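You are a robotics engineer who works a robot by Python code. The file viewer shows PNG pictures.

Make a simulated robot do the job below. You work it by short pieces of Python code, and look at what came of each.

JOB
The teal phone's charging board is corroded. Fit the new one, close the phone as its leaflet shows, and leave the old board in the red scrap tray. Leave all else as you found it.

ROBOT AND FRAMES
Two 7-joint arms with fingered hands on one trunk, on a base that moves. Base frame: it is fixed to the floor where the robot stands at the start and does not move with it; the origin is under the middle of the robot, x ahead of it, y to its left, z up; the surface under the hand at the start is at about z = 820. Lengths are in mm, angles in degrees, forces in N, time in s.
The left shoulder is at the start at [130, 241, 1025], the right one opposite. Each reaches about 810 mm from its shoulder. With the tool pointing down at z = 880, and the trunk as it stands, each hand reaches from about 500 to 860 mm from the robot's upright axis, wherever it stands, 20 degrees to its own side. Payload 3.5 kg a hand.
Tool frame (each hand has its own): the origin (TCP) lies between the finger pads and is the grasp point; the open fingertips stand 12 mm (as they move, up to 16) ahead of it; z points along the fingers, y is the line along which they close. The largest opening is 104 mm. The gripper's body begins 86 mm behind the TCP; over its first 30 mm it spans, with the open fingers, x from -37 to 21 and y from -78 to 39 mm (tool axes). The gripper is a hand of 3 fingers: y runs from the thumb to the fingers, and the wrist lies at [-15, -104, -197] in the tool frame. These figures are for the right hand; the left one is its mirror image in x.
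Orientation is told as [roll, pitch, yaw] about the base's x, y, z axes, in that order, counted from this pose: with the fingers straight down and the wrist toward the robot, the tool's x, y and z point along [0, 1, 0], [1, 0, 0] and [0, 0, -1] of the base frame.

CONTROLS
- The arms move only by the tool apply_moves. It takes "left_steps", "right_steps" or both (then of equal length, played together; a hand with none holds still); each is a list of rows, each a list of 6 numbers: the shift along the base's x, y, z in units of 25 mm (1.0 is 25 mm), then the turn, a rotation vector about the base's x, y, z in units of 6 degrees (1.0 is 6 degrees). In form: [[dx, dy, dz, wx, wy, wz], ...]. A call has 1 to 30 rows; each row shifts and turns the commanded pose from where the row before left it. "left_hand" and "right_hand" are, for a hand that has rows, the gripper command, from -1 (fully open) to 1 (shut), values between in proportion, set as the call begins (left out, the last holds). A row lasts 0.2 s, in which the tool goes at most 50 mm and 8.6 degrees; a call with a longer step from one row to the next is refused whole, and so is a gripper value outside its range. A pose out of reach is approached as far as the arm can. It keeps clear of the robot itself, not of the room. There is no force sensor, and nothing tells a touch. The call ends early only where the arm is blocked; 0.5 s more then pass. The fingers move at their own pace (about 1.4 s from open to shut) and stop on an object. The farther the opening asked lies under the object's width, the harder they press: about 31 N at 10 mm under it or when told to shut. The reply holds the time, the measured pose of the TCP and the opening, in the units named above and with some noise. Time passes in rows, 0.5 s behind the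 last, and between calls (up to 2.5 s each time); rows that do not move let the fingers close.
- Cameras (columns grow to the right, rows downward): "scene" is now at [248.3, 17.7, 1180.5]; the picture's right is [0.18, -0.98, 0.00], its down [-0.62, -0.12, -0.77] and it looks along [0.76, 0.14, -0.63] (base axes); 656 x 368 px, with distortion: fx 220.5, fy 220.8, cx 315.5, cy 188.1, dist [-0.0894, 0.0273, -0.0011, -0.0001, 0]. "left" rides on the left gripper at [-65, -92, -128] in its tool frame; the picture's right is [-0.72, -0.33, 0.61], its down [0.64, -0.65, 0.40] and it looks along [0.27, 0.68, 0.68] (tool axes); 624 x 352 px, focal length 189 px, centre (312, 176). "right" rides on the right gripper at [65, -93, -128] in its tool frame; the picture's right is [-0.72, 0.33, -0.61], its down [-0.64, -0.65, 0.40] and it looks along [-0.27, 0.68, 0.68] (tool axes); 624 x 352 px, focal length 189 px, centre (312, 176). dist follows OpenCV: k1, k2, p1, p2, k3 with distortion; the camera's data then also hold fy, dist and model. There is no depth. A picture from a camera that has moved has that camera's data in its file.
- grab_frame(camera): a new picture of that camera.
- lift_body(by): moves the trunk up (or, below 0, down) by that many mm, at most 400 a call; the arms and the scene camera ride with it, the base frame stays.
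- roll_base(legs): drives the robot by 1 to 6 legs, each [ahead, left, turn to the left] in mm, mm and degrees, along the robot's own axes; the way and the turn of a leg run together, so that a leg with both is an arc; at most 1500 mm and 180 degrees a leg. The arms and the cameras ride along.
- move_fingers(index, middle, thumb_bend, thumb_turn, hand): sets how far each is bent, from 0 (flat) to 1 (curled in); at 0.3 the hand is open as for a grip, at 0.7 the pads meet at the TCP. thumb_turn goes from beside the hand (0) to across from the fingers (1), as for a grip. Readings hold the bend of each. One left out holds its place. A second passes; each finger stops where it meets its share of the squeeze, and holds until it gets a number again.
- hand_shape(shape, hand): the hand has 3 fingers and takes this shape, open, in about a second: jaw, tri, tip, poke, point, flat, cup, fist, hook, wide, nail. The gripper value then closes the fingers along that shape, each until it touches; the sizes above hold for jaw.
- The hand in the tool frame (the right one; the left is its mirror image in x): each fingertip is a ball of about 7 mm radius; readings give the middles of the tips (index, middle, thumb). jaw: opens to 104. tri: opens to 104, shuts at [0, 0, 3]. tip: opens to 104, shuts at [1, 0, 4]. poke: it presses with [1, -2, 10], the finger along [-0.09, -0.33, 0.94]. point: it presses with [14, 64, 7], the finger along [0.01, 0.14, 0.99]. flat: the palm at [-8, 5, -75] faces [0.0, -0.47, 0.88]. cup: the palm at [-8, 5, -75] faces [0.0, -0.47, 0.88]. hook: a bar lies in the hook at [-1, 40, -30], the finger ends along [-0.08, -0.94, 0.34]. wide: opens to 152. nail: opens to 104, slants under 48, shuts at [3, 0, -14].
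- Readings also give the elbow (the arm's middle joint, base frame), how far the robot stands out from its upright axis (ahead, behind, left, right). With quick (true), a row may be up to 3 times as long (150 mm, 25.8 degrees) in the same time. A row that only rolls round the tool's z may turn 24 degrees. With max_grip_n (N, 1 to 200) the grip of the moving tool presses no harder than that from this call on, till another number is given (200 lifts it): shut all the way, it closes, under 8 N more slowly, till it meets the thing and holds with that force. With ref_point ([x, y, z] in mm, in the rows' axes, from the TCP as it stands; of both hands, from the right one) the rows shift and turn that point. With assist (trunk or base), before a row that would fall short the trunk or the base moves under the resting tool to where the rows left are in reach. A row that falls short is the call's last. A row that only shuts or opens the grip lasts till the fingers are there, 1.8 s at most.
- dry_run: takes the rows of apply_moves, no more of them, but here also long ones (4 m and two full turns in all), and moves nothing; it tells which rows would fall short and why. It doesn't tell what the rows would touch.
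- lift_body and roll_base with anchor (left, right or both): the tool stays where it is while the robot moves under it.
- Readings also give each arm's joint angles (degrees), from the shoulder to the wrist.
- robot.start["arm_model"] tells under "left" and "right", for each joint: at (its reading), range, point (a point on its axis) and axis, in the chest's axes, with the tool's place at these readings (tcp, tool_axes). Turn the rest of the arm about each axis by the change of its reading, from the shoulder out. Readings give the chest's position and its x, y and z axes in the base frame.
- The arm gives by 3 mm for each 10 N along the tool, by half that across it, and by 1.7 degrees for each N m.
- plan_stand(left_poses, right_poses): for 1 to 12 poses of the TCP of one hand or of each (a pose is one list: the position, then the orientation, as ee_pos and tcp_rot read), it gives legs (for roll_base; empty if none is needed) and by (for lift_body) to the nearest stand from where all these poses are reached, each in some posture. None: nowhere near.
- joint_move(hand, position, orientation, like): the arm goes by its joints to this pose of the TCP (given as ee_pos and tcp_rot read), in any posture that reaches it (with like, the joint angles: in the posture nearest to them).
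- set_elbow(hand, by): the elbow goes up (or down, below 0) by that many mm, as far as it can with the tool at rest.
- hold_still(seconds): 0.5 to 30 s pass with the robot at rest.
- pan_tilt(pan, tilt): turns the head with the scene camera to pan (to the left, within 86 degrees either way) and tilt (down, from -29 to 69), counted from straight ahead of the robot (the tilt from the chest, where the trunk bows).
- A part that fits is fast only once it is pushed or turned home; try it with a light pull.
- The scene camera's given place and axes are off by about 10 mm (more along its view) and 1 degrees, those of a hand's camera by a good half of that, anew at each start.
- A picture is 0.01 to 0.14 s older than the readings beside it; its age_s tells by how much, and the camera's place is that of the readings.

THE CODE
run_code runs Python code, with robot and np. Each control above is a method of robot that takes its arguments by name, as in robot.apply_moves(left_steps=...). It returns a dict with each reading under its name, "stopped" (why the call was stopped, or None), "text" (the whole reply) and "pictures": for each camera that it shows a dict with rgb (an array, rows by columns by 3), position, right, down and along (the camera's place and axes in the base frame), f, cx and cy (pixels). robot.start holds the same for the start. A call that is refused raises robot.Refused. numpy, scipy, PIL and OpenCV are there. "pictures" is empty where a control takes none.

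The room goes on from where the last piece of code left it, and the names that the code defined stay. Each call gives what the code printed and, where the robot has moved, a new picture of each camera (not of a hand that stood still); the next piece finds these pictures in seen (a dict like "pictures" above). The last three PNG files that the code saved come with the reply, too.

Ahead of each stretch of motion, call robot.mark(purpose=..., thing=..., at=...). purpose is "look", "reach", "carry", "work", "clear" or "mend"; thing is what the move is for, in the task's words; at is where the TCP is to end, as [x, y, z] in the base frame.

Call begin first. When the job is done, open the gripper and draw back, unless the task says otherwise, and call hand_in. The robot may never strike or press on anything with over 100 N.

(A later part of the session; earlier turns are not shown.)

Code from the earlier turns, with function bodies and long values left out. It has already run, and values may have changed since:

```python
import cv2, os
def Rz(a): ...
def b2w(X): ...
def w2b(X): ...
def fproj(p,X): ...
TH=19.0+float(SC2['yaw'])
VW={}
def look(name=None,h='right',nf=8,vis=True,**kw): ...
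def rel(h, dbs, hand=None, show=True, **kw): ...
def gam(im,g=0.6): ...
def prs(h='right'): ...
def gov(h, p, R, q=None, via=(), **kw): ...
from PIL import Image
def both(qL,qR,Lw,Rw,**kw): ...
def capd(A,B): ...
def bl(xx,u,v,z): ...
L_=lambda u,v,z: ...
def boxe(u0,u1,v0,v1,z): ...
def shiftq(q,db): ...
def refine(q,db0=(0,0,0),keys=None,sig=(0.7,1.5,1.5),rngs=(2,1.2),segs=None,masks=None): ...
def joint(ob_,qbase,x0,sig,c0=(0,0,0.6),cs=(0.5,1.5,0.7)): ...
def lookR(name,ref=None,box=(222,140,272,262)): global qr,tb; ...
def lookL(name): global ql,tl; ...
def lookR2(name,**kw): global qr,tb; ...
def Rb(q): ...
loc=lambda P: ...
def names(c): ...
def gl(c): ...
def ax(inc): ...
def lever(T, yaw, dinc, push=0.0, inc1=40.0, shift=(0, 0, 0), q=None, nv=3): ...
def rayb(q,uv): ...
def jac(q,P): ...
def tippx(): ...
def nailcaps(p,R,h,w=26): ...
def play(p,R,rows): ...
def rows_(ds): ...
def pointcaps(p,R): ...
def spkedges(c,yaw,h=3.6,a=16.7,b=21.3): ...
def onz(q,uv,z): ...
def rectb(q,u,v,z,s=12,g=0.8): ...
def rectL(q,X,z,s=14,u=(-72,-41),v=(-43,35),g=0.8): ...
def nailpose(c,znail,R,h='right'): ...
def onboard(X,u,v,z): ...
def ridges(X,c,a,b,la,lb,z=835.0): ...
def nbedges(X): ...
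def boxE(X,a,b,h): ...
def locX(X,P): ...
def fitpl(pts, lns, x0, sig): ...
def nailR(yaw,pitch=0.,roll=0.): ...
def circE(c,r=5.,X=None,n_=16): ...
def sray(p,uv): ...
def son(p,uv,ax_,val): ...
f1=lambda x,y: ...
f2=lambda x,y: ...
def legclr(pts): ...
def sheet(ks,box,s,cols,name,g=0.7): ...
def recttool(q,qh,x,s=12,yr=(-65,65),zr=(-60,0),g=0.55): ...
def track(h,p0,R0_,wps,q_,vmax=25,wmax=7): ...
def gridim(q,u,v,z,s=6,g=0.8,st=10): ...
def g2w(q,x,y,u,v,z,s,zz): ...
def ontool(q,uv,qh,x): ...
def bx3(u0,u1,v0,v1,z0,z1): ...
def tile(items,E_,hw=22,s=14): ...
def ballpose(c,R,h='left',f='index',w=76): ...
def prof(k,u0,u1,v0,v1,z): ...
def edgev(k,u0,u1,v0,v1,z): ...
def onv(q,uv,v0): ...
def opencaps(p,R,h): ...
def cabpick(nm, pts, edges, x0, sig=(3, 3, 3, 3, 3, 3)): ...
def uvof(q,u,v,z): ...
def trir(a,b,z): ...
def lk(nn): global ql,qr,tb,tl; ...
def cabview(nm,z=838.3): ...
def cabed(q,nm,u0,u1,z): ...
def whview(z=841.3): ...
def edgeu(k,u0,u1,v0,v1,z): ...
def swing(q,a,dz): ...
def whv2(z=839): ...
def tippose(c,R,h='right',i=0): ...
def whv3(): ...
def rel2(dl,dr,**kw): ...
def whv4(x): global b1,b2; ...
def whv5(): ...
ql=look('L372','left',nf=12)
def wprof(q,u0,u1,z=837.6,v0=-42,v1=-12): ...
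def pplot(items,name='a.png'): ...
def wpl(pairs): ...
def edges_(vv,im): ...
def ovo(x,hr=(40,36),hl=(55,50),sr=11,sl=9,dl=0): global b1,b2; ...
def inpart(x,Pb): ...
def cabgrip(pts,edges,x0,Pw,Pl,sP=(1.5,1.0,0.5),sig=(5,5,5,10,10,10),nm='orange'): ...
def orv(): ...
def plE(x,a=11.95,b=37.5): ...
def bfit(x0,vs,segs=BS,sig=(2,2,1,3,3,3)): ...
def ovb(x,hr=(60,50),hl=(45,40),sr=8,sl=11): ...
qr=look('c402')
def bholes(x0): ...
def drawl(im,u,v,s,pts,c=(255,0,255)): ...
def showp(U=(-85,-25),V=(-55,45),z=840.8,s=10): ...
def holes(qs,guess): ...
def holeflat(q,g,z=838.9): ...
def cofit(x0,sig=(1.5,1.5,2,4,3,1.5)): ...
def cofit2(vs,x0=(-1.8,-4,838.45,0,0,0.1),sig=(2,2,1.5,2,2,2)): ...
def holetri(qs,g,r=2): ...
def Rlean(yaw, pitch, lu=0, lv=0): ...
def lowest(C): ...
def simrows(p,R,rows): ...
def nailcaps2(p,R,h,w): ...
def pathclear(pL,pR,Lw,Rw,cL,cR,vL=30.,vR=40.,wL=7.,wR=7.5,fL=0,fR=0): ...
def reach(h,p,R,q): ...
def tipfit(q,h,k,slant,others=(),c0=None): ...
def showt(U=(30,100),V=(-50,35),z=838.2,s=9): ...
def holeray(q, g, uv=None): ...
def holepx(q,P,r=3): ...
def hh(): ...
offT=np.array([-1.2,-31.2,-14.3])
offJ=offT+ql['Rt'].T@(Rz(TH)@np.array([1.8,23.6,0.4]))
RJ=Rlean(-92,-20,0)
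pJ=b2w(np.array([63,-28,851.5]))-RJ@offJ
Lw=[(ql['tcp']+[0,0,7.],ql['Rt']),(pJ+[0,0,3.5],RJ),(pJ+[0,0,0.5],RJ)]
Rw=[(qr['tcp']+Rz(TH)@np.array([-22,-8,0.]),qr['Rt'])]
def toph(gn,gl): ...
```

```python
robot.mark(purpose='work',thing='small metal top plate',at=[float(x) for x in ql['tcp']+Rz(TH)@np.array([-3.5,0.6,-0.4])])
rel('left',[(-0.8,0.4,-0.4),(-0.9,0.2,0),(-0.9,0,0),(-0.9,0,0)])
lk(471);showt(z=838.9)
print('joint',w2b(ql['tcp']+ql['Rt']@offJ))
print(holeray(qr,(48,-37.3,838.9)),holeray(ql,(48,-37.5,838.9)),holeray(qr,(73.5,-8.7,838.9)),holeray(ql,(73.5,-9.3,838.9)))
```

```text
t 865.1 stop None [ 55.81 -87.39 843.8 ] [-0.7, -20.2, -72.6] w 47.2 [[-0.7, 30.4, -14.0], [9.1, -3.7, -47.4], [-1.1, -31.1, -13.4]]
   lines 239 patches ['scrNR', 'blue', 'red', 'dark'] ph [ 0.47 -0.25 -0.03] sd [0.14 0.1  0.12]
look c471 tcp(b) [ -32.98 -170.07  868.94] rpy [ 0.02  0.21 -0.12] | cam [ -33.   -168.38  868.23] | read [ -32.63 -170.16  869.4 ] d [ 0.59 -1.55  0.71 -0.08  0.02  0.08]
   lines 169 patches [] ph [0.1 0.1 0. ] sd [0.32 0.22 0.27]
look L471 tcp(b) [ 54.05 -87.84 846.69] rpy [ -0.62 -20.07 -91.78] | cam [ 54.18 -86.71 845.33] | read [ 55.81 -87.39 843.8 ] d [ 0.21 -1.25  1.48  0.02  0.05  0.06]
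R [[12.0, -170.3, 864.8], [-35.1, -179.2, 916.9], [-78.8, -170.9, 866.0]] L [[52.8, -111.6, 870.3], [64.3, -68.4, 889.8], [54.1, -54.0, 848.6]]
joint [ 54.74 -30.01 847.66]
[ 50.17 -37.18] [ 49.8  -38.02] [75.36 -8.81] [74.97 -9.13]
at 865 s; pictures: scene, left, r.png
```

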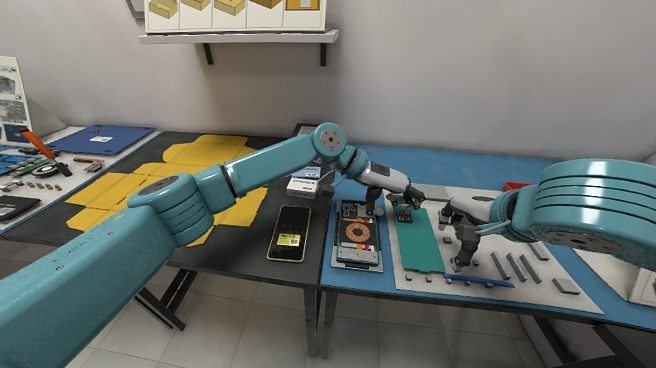

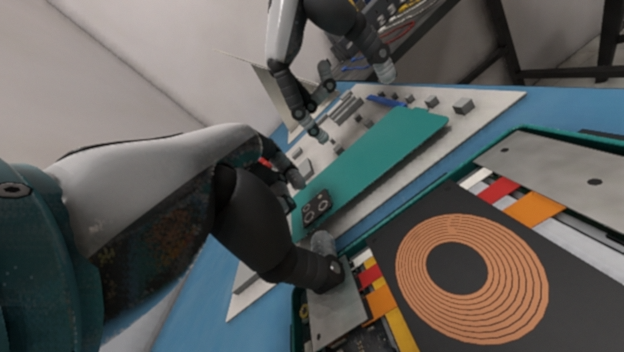

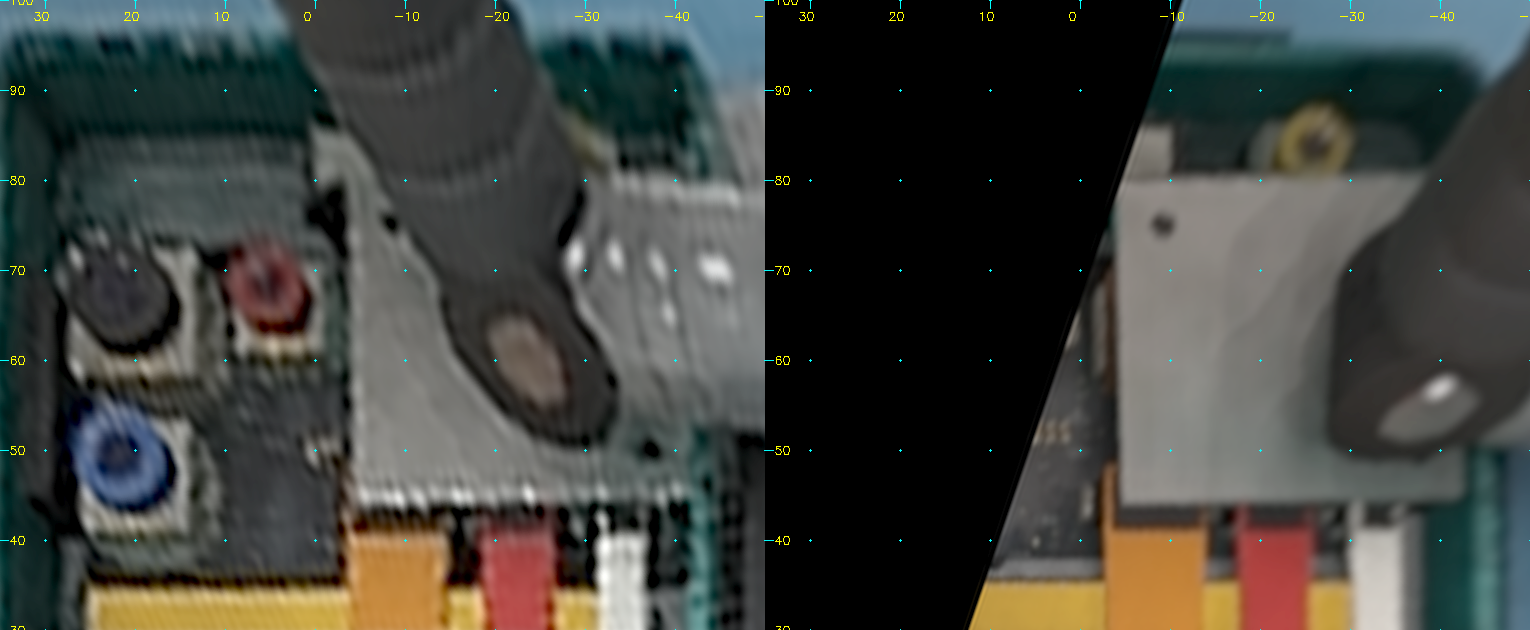

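```python
c=b2w(np.array([58,-22,838.9]));cand=[]
for k in list(VW.keys())[:95]:
    q=VW[k]
    if 'along' not in q: continue
    P=fproj(q,b2w(np.array([[41,-4,838.9],[41,-41,838.9],[76,-4,838.9],[76,-41,838.9]])))
    if ((c-q['position'])@q['along']>0) and (P[:,0]>5).all() and (P[:,0]<615).all() and (P[:,1]>5).all() and (P[:,1]<345).all():
        im=np.asarray(q['rgb'],np.float32).mean(2);Q=fproj(q,b2w(np.array([[46,-12,838.9],[50,-32,838.9],[66,-12,838.9],[68,-32,838.9]])))
        cand.append((k,int(abs(cv2.contourArea(np.ascontiguousarray(P[[0,1,3,2]],np.float32)))),int(min(im[int(p[1]),int(p[0])] for p in Q))))
good=[x for x in cand if x[2]>95];good.sort(key=lambda x:-x[1]);print(good)
ims=[gridim(VW[k],(30,98),(-48,34),838.9,s=6,g=0.7) for k,_,_ in good[:6]]
for im,(k,_,_) in zip(ims,good): cv2.putText(im,k,(200,390),0,0.7,(255,0,0),2)
while len(ims)<6: ims.append(np.zeros_like(ims[0]))
Image.fromarray(np.vstack([np.hstack(ims[:3]),np.hstack(ims[3:6])])).save('l.png')
```

```text
[('c30', 2406, 116), ('c35', 2381, 112), ('c33', 2334, 137), ('c32', 2321, 113), ('c34', 2268, 127), ('c36', 2238, 124), ('c31', 2179, 142), ('c37', 2085, 114), ('c19', 1215, 98), ('c20', 1212, 101), ('c21', 1162, 96), ('c23', 1158, 101), ('c17', 1145, 100), ('c18', 1140, 99), ('c7', 1137, 99), ('c9', 1136, 100), ('c11', 1135, 96), ('c22', 1135, 101), ('c6', 1133, 99), ('c10', 1124, 98), ('c15', 1121, 98), ('c5', 1120, 100), ('c14', 1117, 98), ('c12', 1103, 101), ('c8', 1097, 96), ('c4', 1084, 98), ('c16', 1074, 96), ('c46', 568, 122), ('c45', 229, 102), ('c44', 228, 100)]
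at 865 s; pictures: l.png
```

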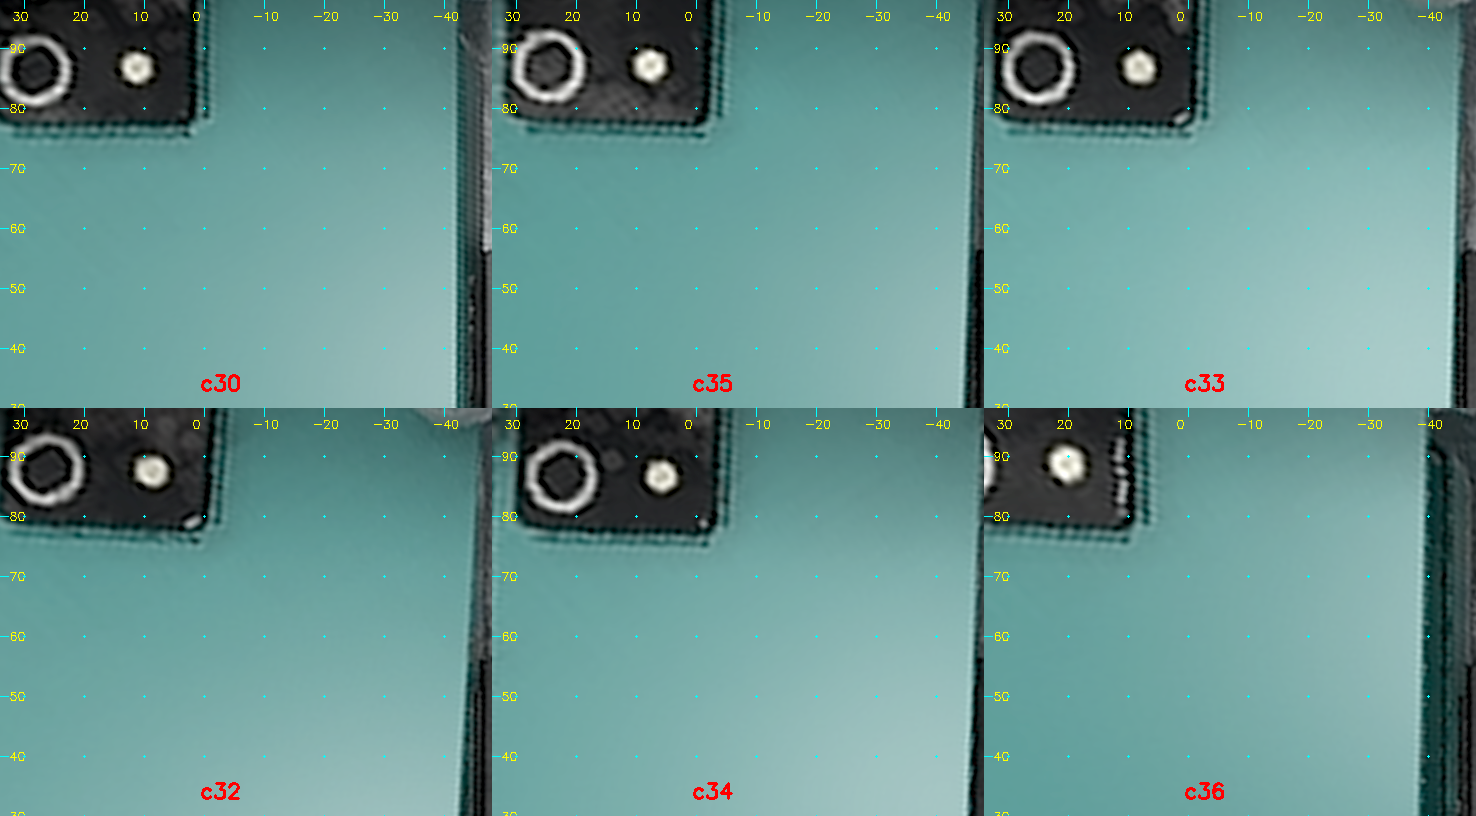

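```python
kk=['c46','c47','c48','c49','L50','l17']
ims=[gridim(VW[k],(30,98),(-48,34),838.9,s=6,g=0.7) for k in kk]
for im,k in zip(ims,kk): cv2.putText(im,k,(200,390),0,0.7,(255,0,0),2)
Image.fromarray(np.vstack([np.hstack(ims[:3]),np.hstack(ims[3:6])])).save('l.png')
for k in kk: print(k,holeray(VW[k],(71.5,-8.7,838.9)),holeray(VW[k],(45.5,-37,838.9)))
```

```text
c46 [77.02 -1.36] [ 45.08 -36.93]
c47 [78.5  -9.93] [ 52.15 -37.48]
c48 [78.28 -9.78] [ 45.31 -36.06]
c49 [ 75.09 -11.2 ] [ 39.9  -37.92]
L50 [70.55 36.59] [ 50.38 -30.19]
l17 None [ 39.51 -29.42]
at 865 s; pictures: l.png
```

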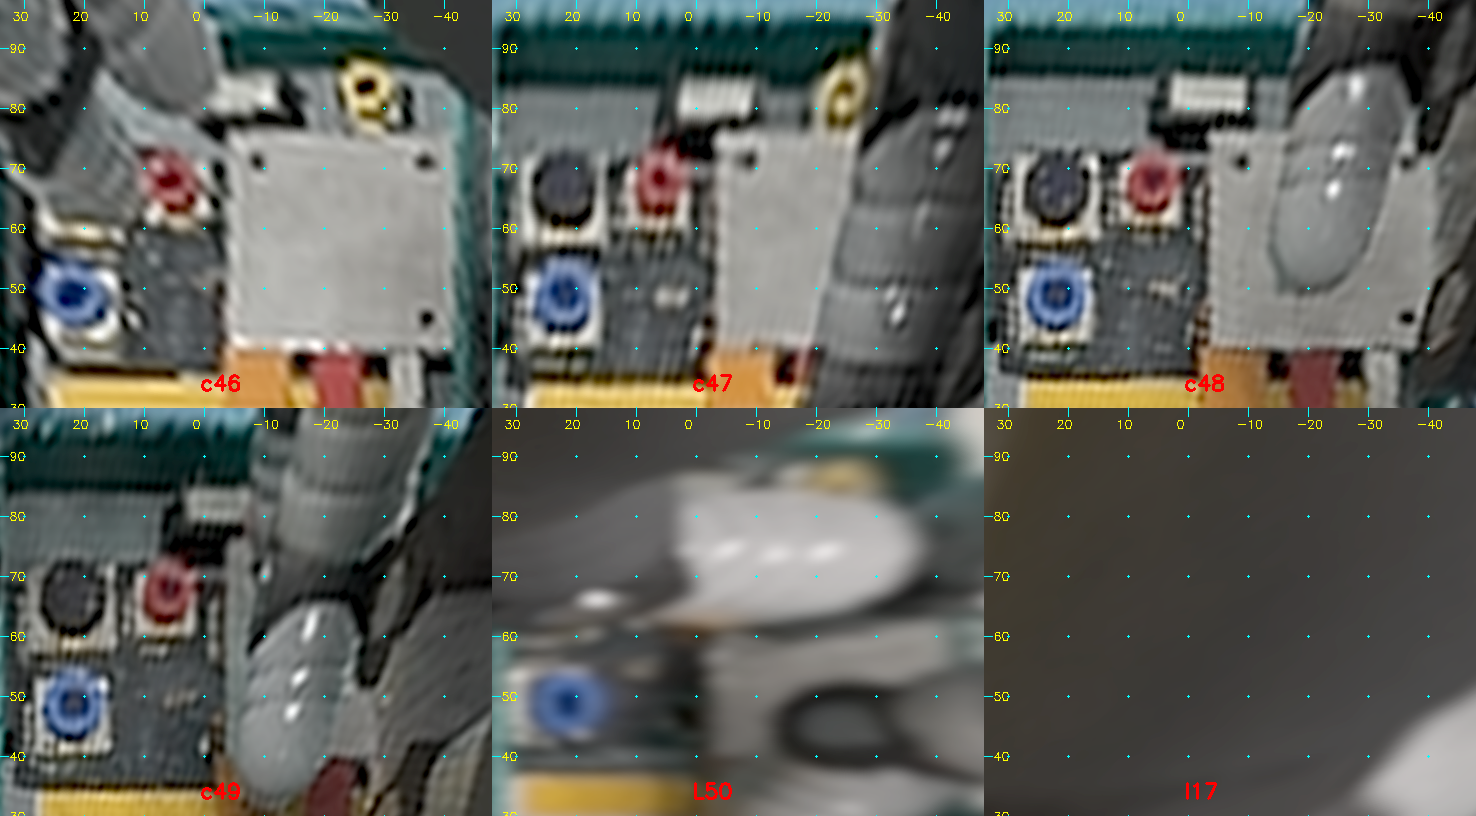

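```python
RJ=Rlean(-92,-13.5,0);pJ=b2w(np.array([54,-13.5,848.]))-RJ@offJ
print(w2b(pJ+RJ@offT))
gov('left',pJ+[0,0,1.0],RJ,ql,via=[(ql['tcp']+[0,0,6.],ql['Rt']),(pJ+[0,0,6.],RJ)],vmax=5,wmax=2.5,mark=('work','small metal top plate'))
lk(472);showt(z=838.9)
print('joint',w2b(ql['tcp']+ql['Rt']@offJ))
print(holeray(qr,(50,-37.3,838.9)),holeray(ql,(50,-37.5,838.9)),holeray(qr,(75.5,-8.7,838.9)),holeray(ql,(75.5,-9.3,838.9)))
```

```text
[ 53.31 -37.14 847.04]
t 866.6 [ 52.21 -69.18 840.8 ] [0.0, -14.0, -72.7] w 45.3 [[-0.7, 30.4, -14.0], [9.1, -3.7, -47.4], [-0.9, -31.1, -15.1]] [0.61, 0.93, 0.39, 1.0]
   lines 234 patches ['scrNR', 'blue', 'dark'] ph [ 0.36 -0.08 -0.02] sd [0.13 0.1  0.12]
look c472 tcp(b) [ -32.99 -170.    869.11] rpy [ 0.02  0.21 -0.13] | cam [ -33.11 -168.25  868.58] | read [ -32.69 -170.03  869.7 ] d [ 0.75 -1.58  0.56 -0.07  0.04  0.08]
   lines 158 patches [] ph [0.1 0.1 0. ] sd [0.3  0.2  0.27]
look L472 tcp(b) [ 51.66 -71.7  841.92] rpy [ -0.02 -13.93 -91.99] | cam [ 51.6  -71.21 841.67] | read [ 52.21 -69.18 840.8 ] d [ 0.15 -0.61  0.36  0.04  0.02  0.06]
R [[12.0, -170.2, 864.9], [-35.1, -179.1, 917.1], [-78.8, -170.8, 866.2]] L [[50.1, -97.8, 862.8], [61.3, -57.0, 887.0], [51.9, -37.9, 849.1]]
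joint [ 52.33 -14.3  849.07]
[ 42.61 -41.03] [ 47.19 -32.57] [ 74.08 -11.95] [74.04 -8.35]
at 867 s; pictures: scene, left, r.png
```

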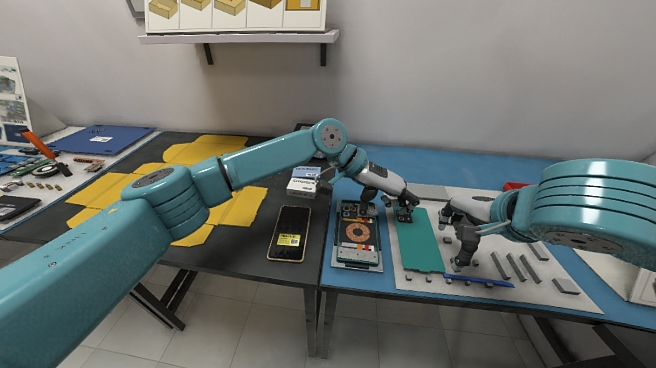

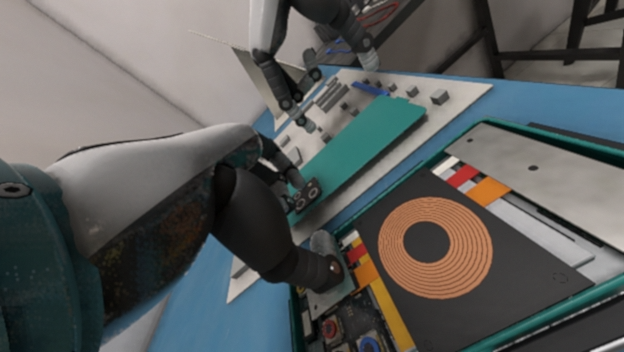

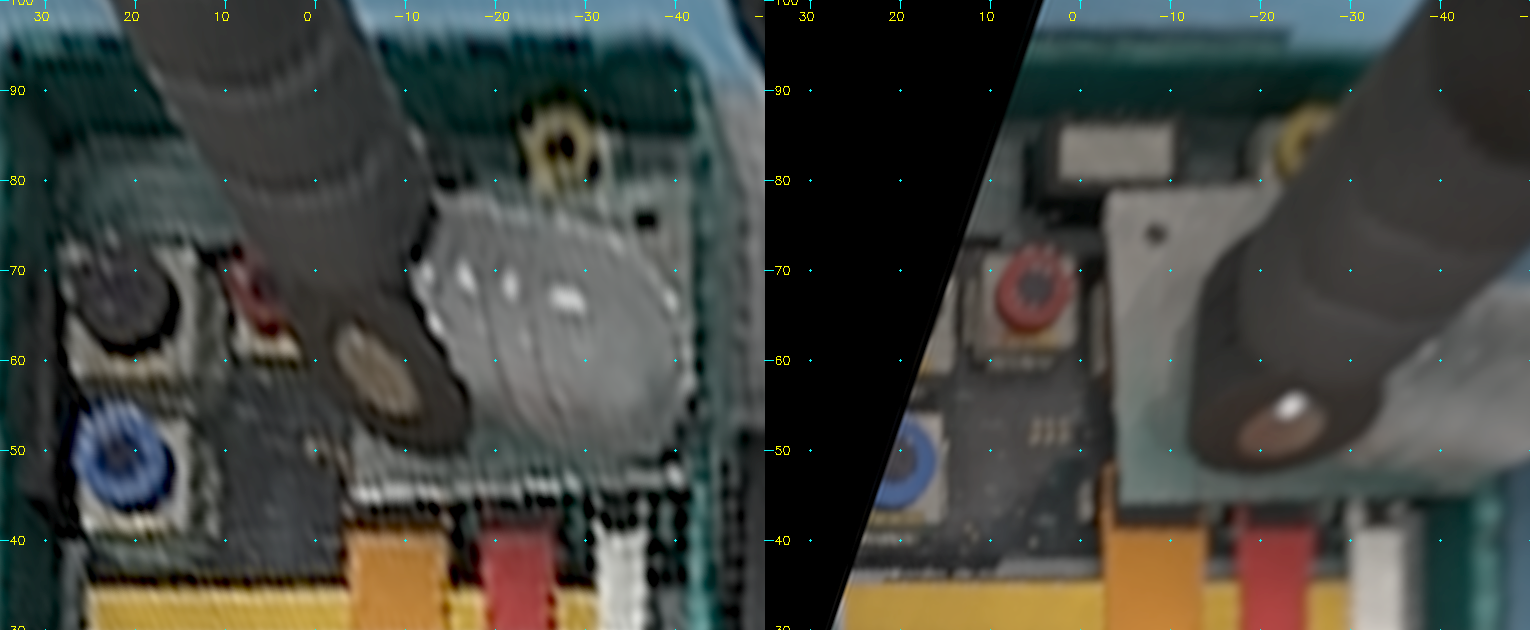

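```python
robot.mark(purpose='work',thing='small metal top plate',at=[float(x) for x in ql['tcp']+Rz(TH)@np.array([-4.6,0.5,-3.4])])
rel('left',[(0.3,0.5,-1.5),(0.2,0.3,-1.2),(0,0,-0.7),(-1.2,0,0),(-1.3,0,0),(-1.3,-0.1,0),(-1.3,-0.2,0)])
lk(473);showt(z=838.9)
print('joint',w2b(ql['tcp']+ql['Rt']@offJ))
print(holeray(qr,(73.5,-36.7,838.9)),holeray(ql,(73,-9.3,838.9)))
```

```text
t 868.5 stop None [ 48.9  -70.78 839.1 ] [0.3, -13.5, -72.8] w 47.5 [[-0.7, 30.4, -14.0], [9.1, -3.7, -47.4], [0.8, -31.1, -15.6]]
   lines 232 patches ['scrNR', 'blue', 'dark'] ph [ 0.37 -0.09 -0.02] sd [0.13 0.1  0.12]
look c473 tcp(b) [ -33.29 -169.99  869.18] rpy [ 0.03  0.19 -0.13] | cam [ -33.25 -168.37  868.48] | read [ -32.91 -170.06  869.7 ] d [ 0.54 -1.5   0.72 -0.08  0.04  0.08]
   lines 159 patches ['red'] ph [ 0.28 -0.3   0.05] sd [0.22 0.17 0.21]
look L473 tcp(b) [ 49.19 -70.94 841.77] rpy [  0.4  -13.47 -92.09] | cam [ 50.13 -69.66 840.54] | read [ 48.9  -70.78 839.1 ] d [-0.49 -1.62  1.3   0.02  0.02  0.04]
R [[11.7, -170.2, 865.0], [-35.4, -179.1, 917.2], [-79.1, -170.8, 866.2]] L [[47.4, -97.2, 862.5], [58.5, -56.6, 887.1], [51.1, -37.1, 849.7]]
joint [ 49.8  -13.6  849.36]
[ 75.21 -37.  ] [74.62 -8.27]
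at 868 s; pictures: scene, r.png
```

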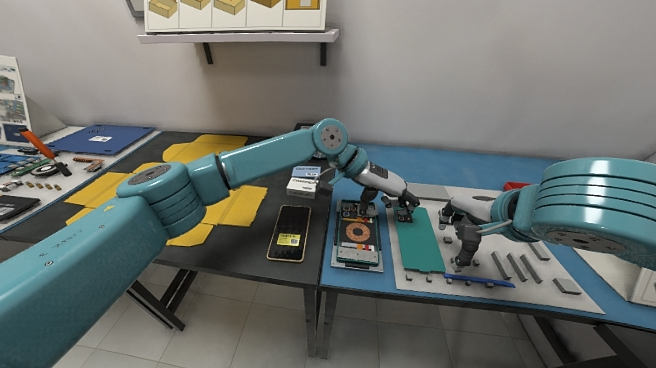

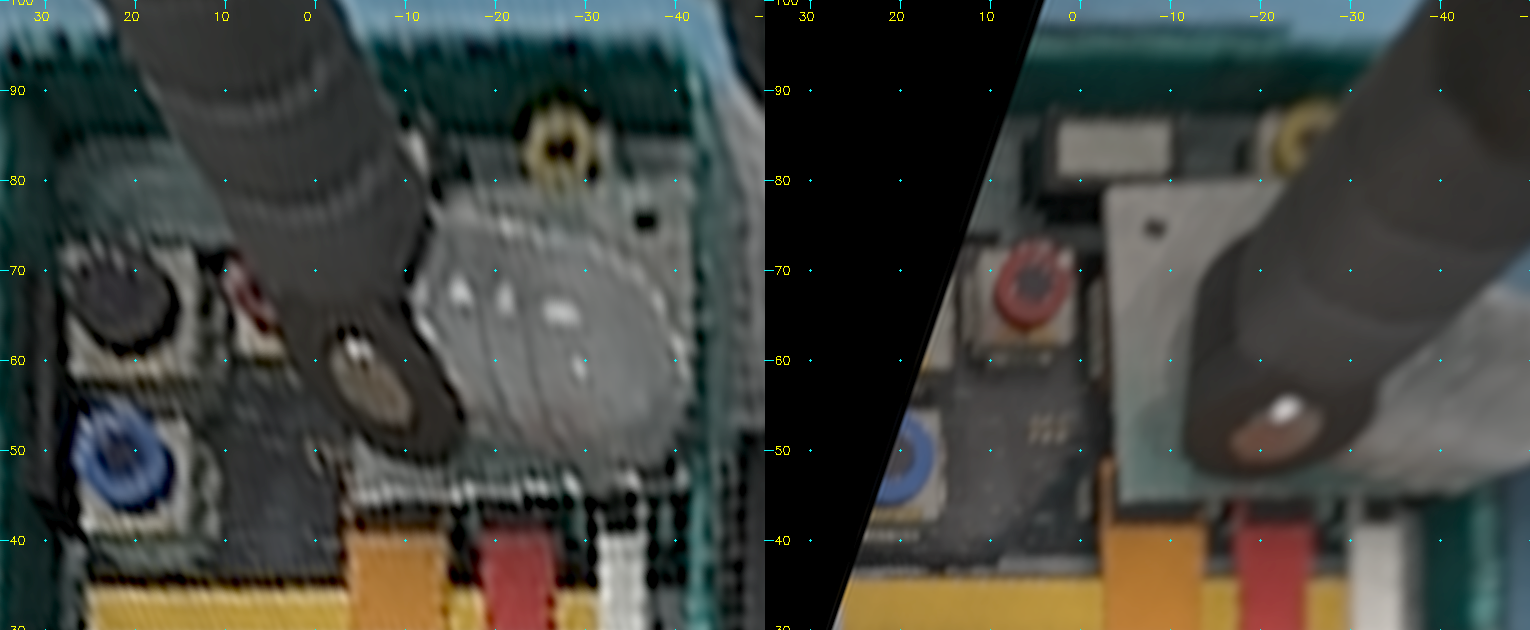

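```python
import inspect
lk(474)
prs('left');prs('right')
showt()
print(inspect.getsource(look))
Image.fromarray(np.vstack([cv2.resize(gam(q['rgb'],0.7) if 'rgb' in q else q['im'],None,fx=2,fy=2,interpolation=cv2.INTER_CUBIC) for q in (qr,ql)])).save('a.png')
```

```text
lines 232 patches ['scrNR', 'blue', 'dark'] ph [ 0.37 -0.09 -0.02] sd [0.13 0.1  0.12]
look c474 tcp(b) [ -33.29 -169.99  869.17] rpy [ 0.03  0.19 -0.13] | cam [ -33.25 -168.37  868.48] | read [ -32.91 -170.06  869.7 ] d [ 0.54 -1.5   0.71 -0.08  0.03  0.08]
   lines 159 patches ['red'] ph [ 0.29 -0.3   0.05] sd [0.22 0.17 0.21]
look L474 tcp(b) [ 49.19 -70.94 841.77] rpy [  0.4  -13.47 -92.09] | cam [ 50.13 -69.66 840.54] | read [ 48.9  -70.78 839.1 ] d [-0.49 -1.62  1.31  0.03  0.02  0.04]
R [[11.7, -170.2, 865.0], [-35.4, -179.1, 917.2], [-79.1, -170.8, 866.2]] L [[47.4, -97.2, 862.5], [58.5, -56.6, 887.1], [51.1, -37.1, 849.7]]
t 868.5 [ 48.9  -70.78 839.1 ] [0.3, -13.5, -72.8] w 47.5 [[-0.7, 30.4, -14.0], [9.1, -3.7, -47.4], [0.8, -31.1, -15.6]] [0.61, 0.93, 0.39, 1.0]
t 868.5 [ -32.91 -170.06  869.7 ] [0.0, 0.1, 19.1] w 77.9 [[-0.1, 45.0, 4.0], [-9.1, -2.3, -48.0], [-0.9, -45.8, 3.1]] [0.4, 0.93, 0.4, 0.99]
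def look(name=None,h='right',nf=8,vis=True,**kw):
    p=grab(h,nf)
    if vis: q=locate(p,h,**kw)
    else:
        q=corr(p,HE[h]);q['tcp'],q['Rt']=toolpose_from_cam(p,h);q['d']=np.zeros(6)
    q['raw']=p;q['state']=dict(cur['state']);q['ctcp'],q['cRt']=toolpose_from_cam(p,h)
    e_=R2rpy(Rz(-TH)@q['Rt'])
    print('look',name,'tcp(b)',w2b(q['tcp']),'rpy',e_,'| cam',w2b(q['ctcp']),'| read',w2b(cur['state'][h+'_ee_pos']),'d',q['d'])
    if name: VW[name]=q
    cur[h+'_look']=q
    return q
at 868 s; pictures: r.png, a.png
```

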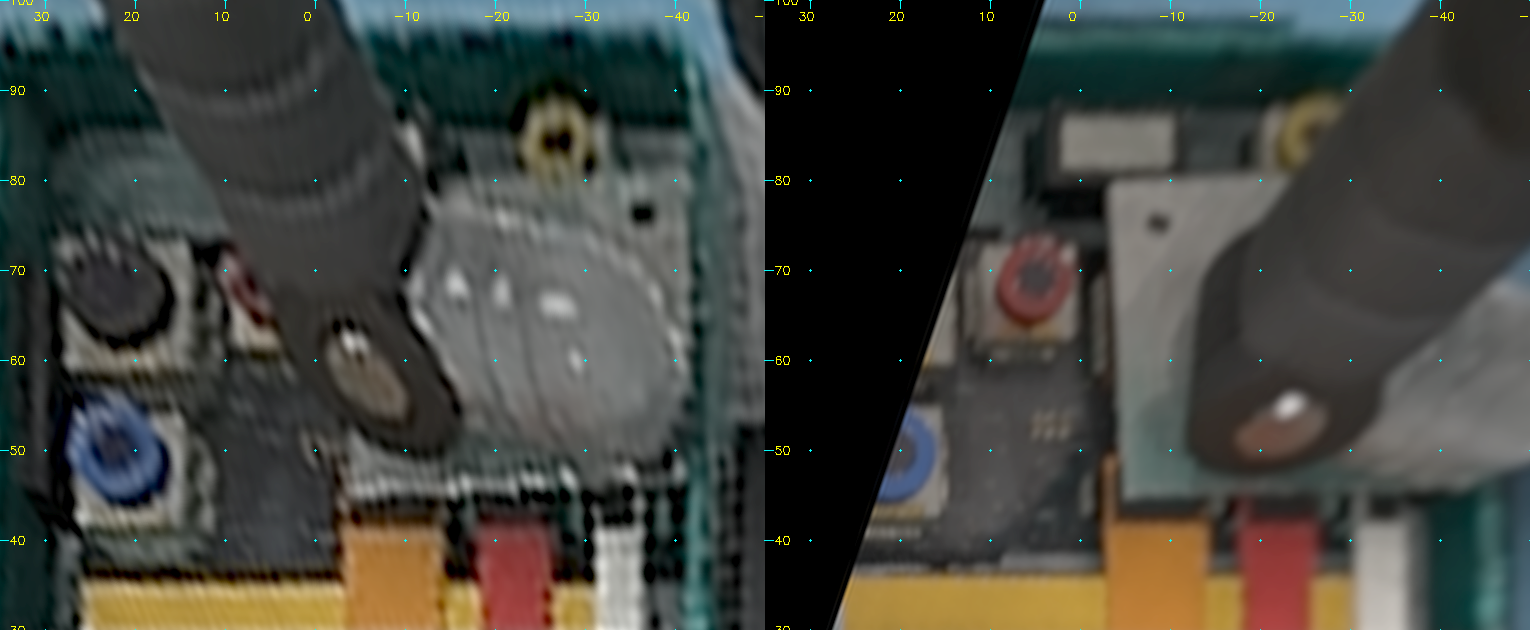

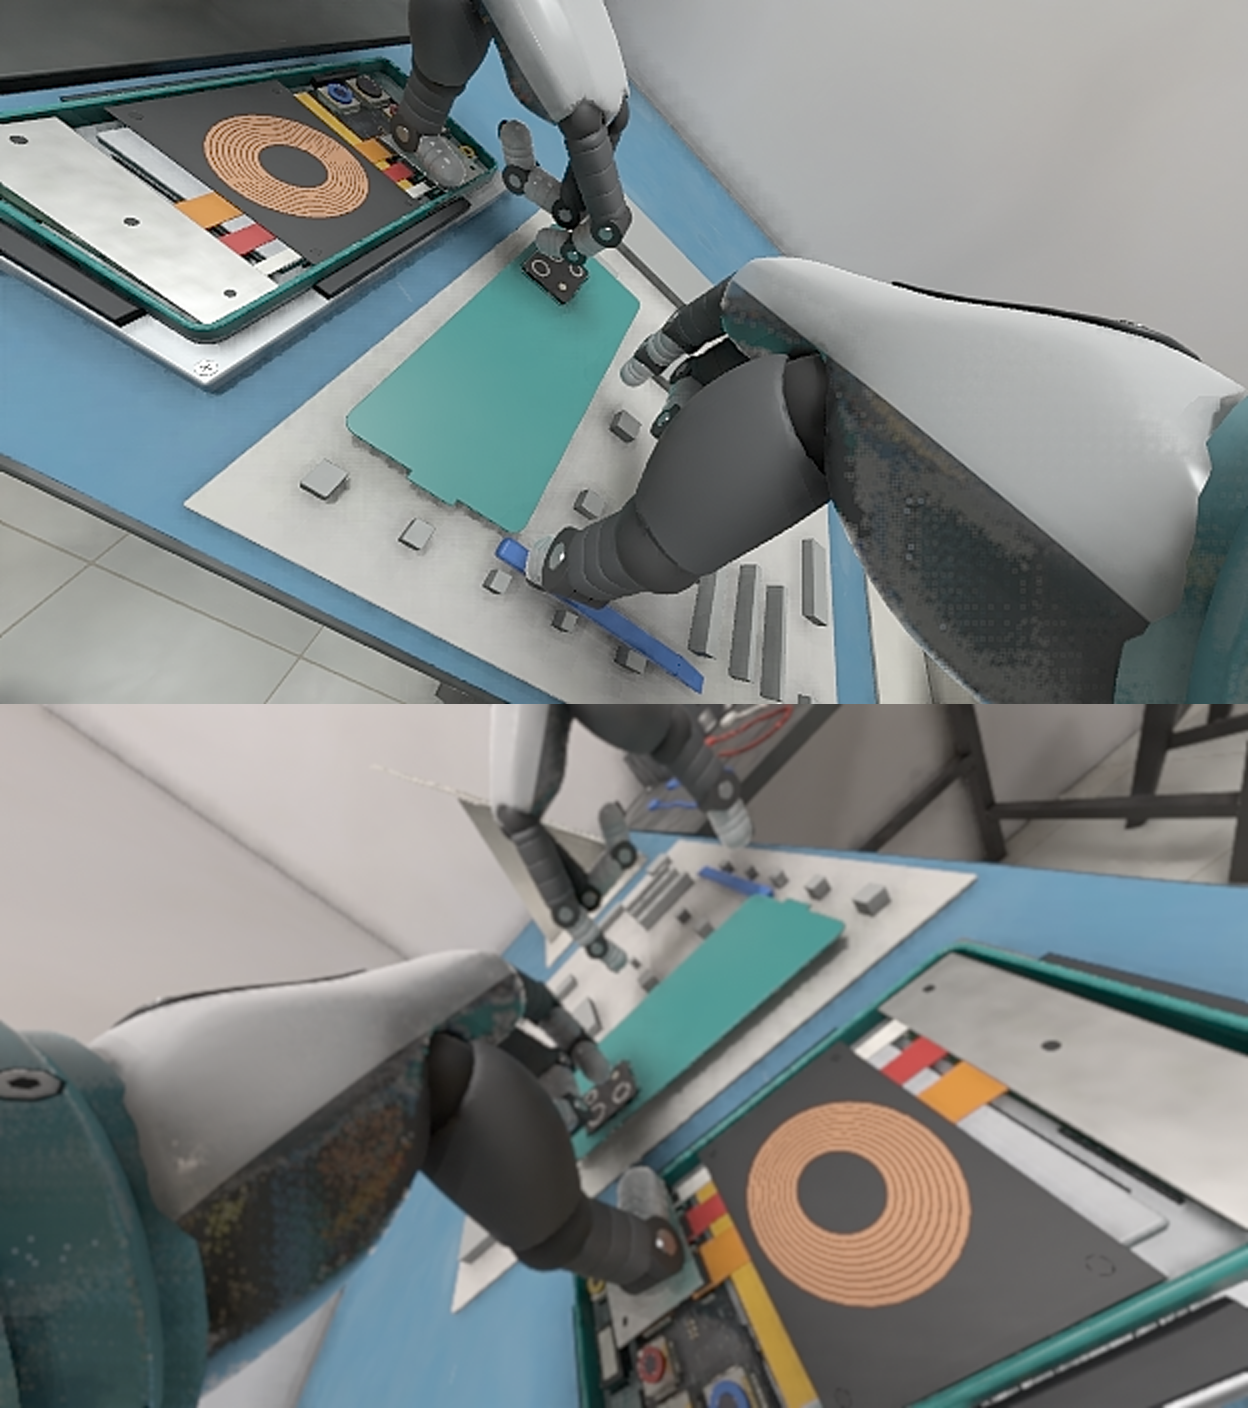

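```python
robot.mark(purpose='work',thing='small metal top plate',at=[float(x) for x in b2w(np.array([45.5,-70.9,842.]))])
rel('left',[(-0.7,0.2,0.5),(-0.7,0.2,0.5),(-0.6,0.1,0.5)])
lk(475);showt()
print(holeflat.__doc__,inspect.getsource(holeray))
```

```text
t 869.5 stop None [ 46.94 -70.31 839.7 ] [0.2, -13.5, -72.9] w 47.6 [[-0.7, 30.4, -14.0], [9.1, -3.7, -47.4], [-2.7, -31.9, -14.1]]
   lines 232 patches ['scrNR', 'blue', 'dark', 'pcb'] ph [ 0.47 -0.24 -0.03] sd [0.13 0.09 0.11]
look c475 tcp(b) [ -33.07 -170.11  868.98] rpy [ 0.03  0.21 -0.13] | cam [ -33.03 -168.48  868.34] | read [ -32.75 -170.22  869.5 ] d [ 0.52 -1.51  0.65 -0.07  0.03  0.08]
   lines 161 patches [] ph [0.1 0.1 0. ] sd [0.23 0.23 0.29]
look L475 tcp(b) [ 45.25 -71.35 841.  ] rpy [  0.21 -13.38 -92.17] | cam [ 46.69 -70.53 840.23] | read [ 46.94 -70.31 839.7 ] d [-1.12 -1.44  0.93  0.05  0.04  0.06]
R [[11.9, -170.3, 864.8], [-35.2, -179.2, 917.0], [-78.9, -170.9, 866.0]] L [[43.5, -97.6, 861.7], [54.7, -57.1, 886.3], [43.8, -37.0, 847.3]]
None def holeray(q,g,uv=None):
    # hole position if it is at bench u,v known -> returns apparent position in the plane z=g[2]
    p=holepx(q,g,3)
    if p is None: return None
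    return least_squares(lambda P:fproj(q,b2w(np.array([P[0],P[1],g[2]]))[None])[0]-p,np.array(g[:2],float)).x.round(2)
at 870 s; pictures: scene, left, r.png
```

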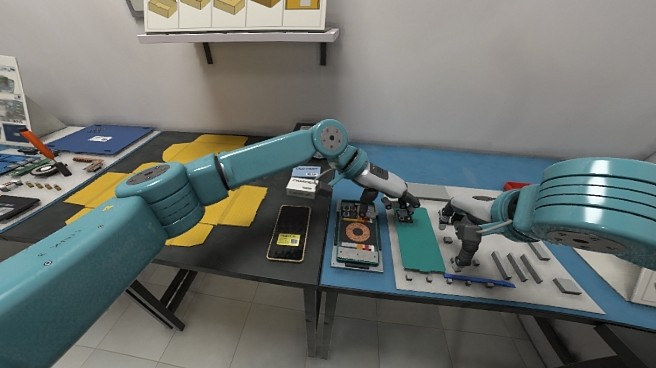

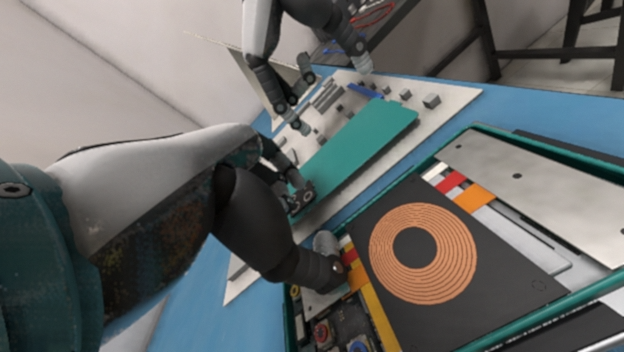

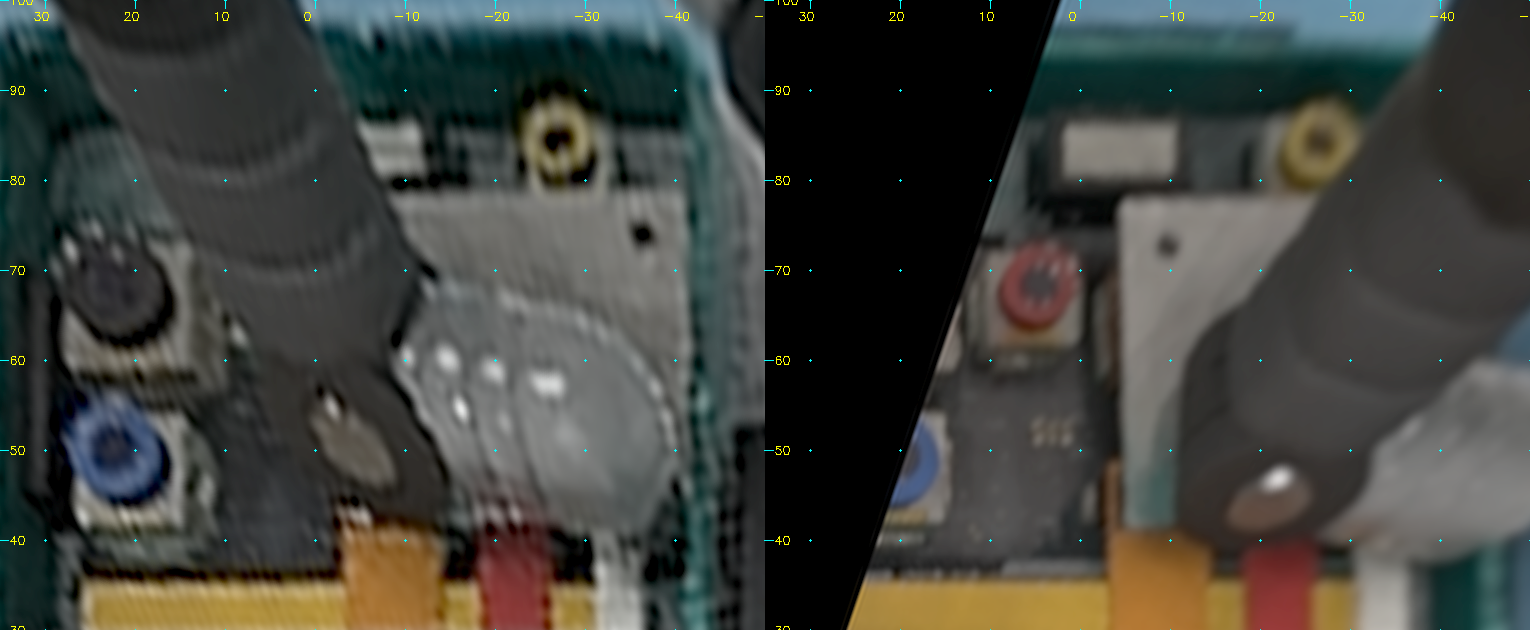

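```python
print(holeray(ql,(72.8,-9.7,838.9)),holeray(qr,(73.5,-36.5,838.9)))
print(offT,offJ)
for q in (ql,):
    print('joint',w2b(q['tcp']+q['Rt']@offJ),'ball',w2b(q['tcp']+q['Rt']@offT))
showt(U=(25,95),V=(-55,15),z=838.9,s=11)
```

```text
[72.02 -9.35] [ 73.   -36.61]
[ -1.2 -31.2 -14.3] [ -1.33 -53.98 -20.75]
joint [ 46.   -14.02 848.7 ] ball [ 45.27 -37.66 847.69]
at 870 s; pictures: r.png
```

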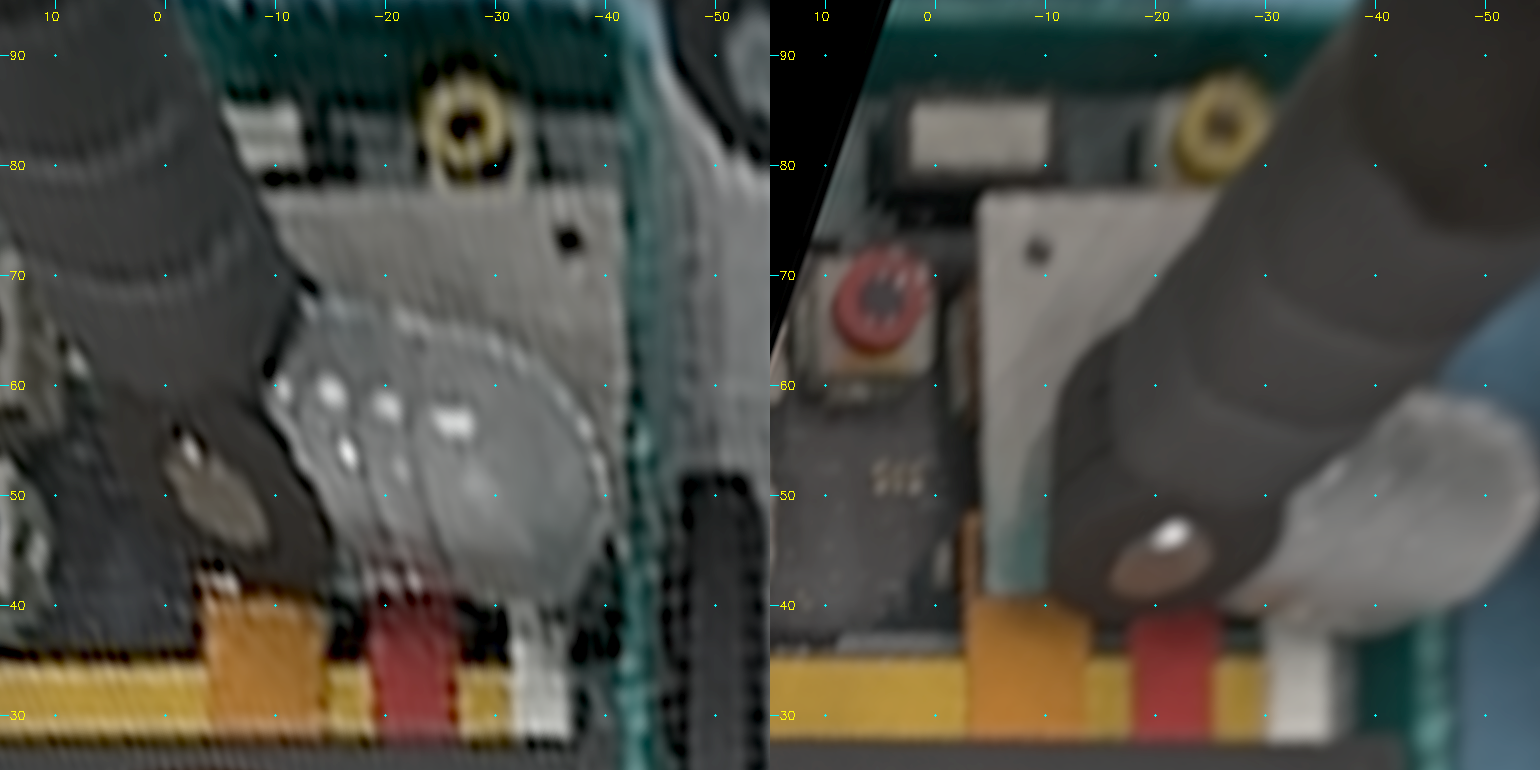

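```python
robot.mark(purpose='work',thing='small metal top plate',at=[float(x) for x in b2w(np.array([51.5,-67.,839.]))])
rel('left',[(0.5,0.8,2.8),(3.5,2.2,0.7),(2.2,1,-2.5),(0,0,-3),(0,0,-2.5),(0,0,-1.5)])
lk(476);showt(U=(25,95),V=(-55,15),z=838.9,s=11)
print(holeray(ql,(72,-9.3,838.9)),holeray(qr,(73,-36.5,838.9)))
print('joint',w2b(ql['tcp']+ql['Rt']@offJ),'ball',w2b(ql['tcp']+ql['Rt']@offT))
```

```text
t 871.2 stop None [ 50.09 -64.95 837.9 ] [0.3, -13.2, -72.5] w 46.6 [[-0.7, 30.4, -14.0], [9.1, -3.7, -47.4], [-1.3, -30.8, -14.0]]
   lines 232 patches ['scrNR', 'blue', 'dark'] ph [ 0.59 -0.13 -0.  ] sd [0.13 0.1  0.12]
look c476 tcp(b) [ -34.   -169.86  869.38] rpy [-0.01  0.22 -0.08] | cam [ -34.54 -169.13  869.51] | read [ -34.15 -168.46  868.2 ] d [ 0.72 -0.79 -0.08  0.05  0.01  0.1 ]
   lines 157 patches [] ph [0.1 0.1 0. ] sd [0.22 0.21 0.27]
look L476 tcp(b) [ 50.53 -65.81 840.87] rpy [  0.24 -13.23 -91.73] | cam [ 51.9  -65.58 839.39] | read [ 50.09 -64.95 837.9 ] d [-1.24 -0.71  1.48  0.01 -0.01  0.01]
R [[11.0, -170.0, 865.2], [-36.1, -178.9, 917.4], [-79.8, -170.7, 866.5]] L [[49.0, -92.2, 861.4], [59.9, -51.6, 886.2], [50.2, -32.6, 847.4]]
[72.44 -8.91] [ 79.69 -34.46]
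joint [ 50.84  -8.5  848.71] ball [ 50.29 -32.14 847.64]
at 871 s; pictures: scene, left, r.png
```

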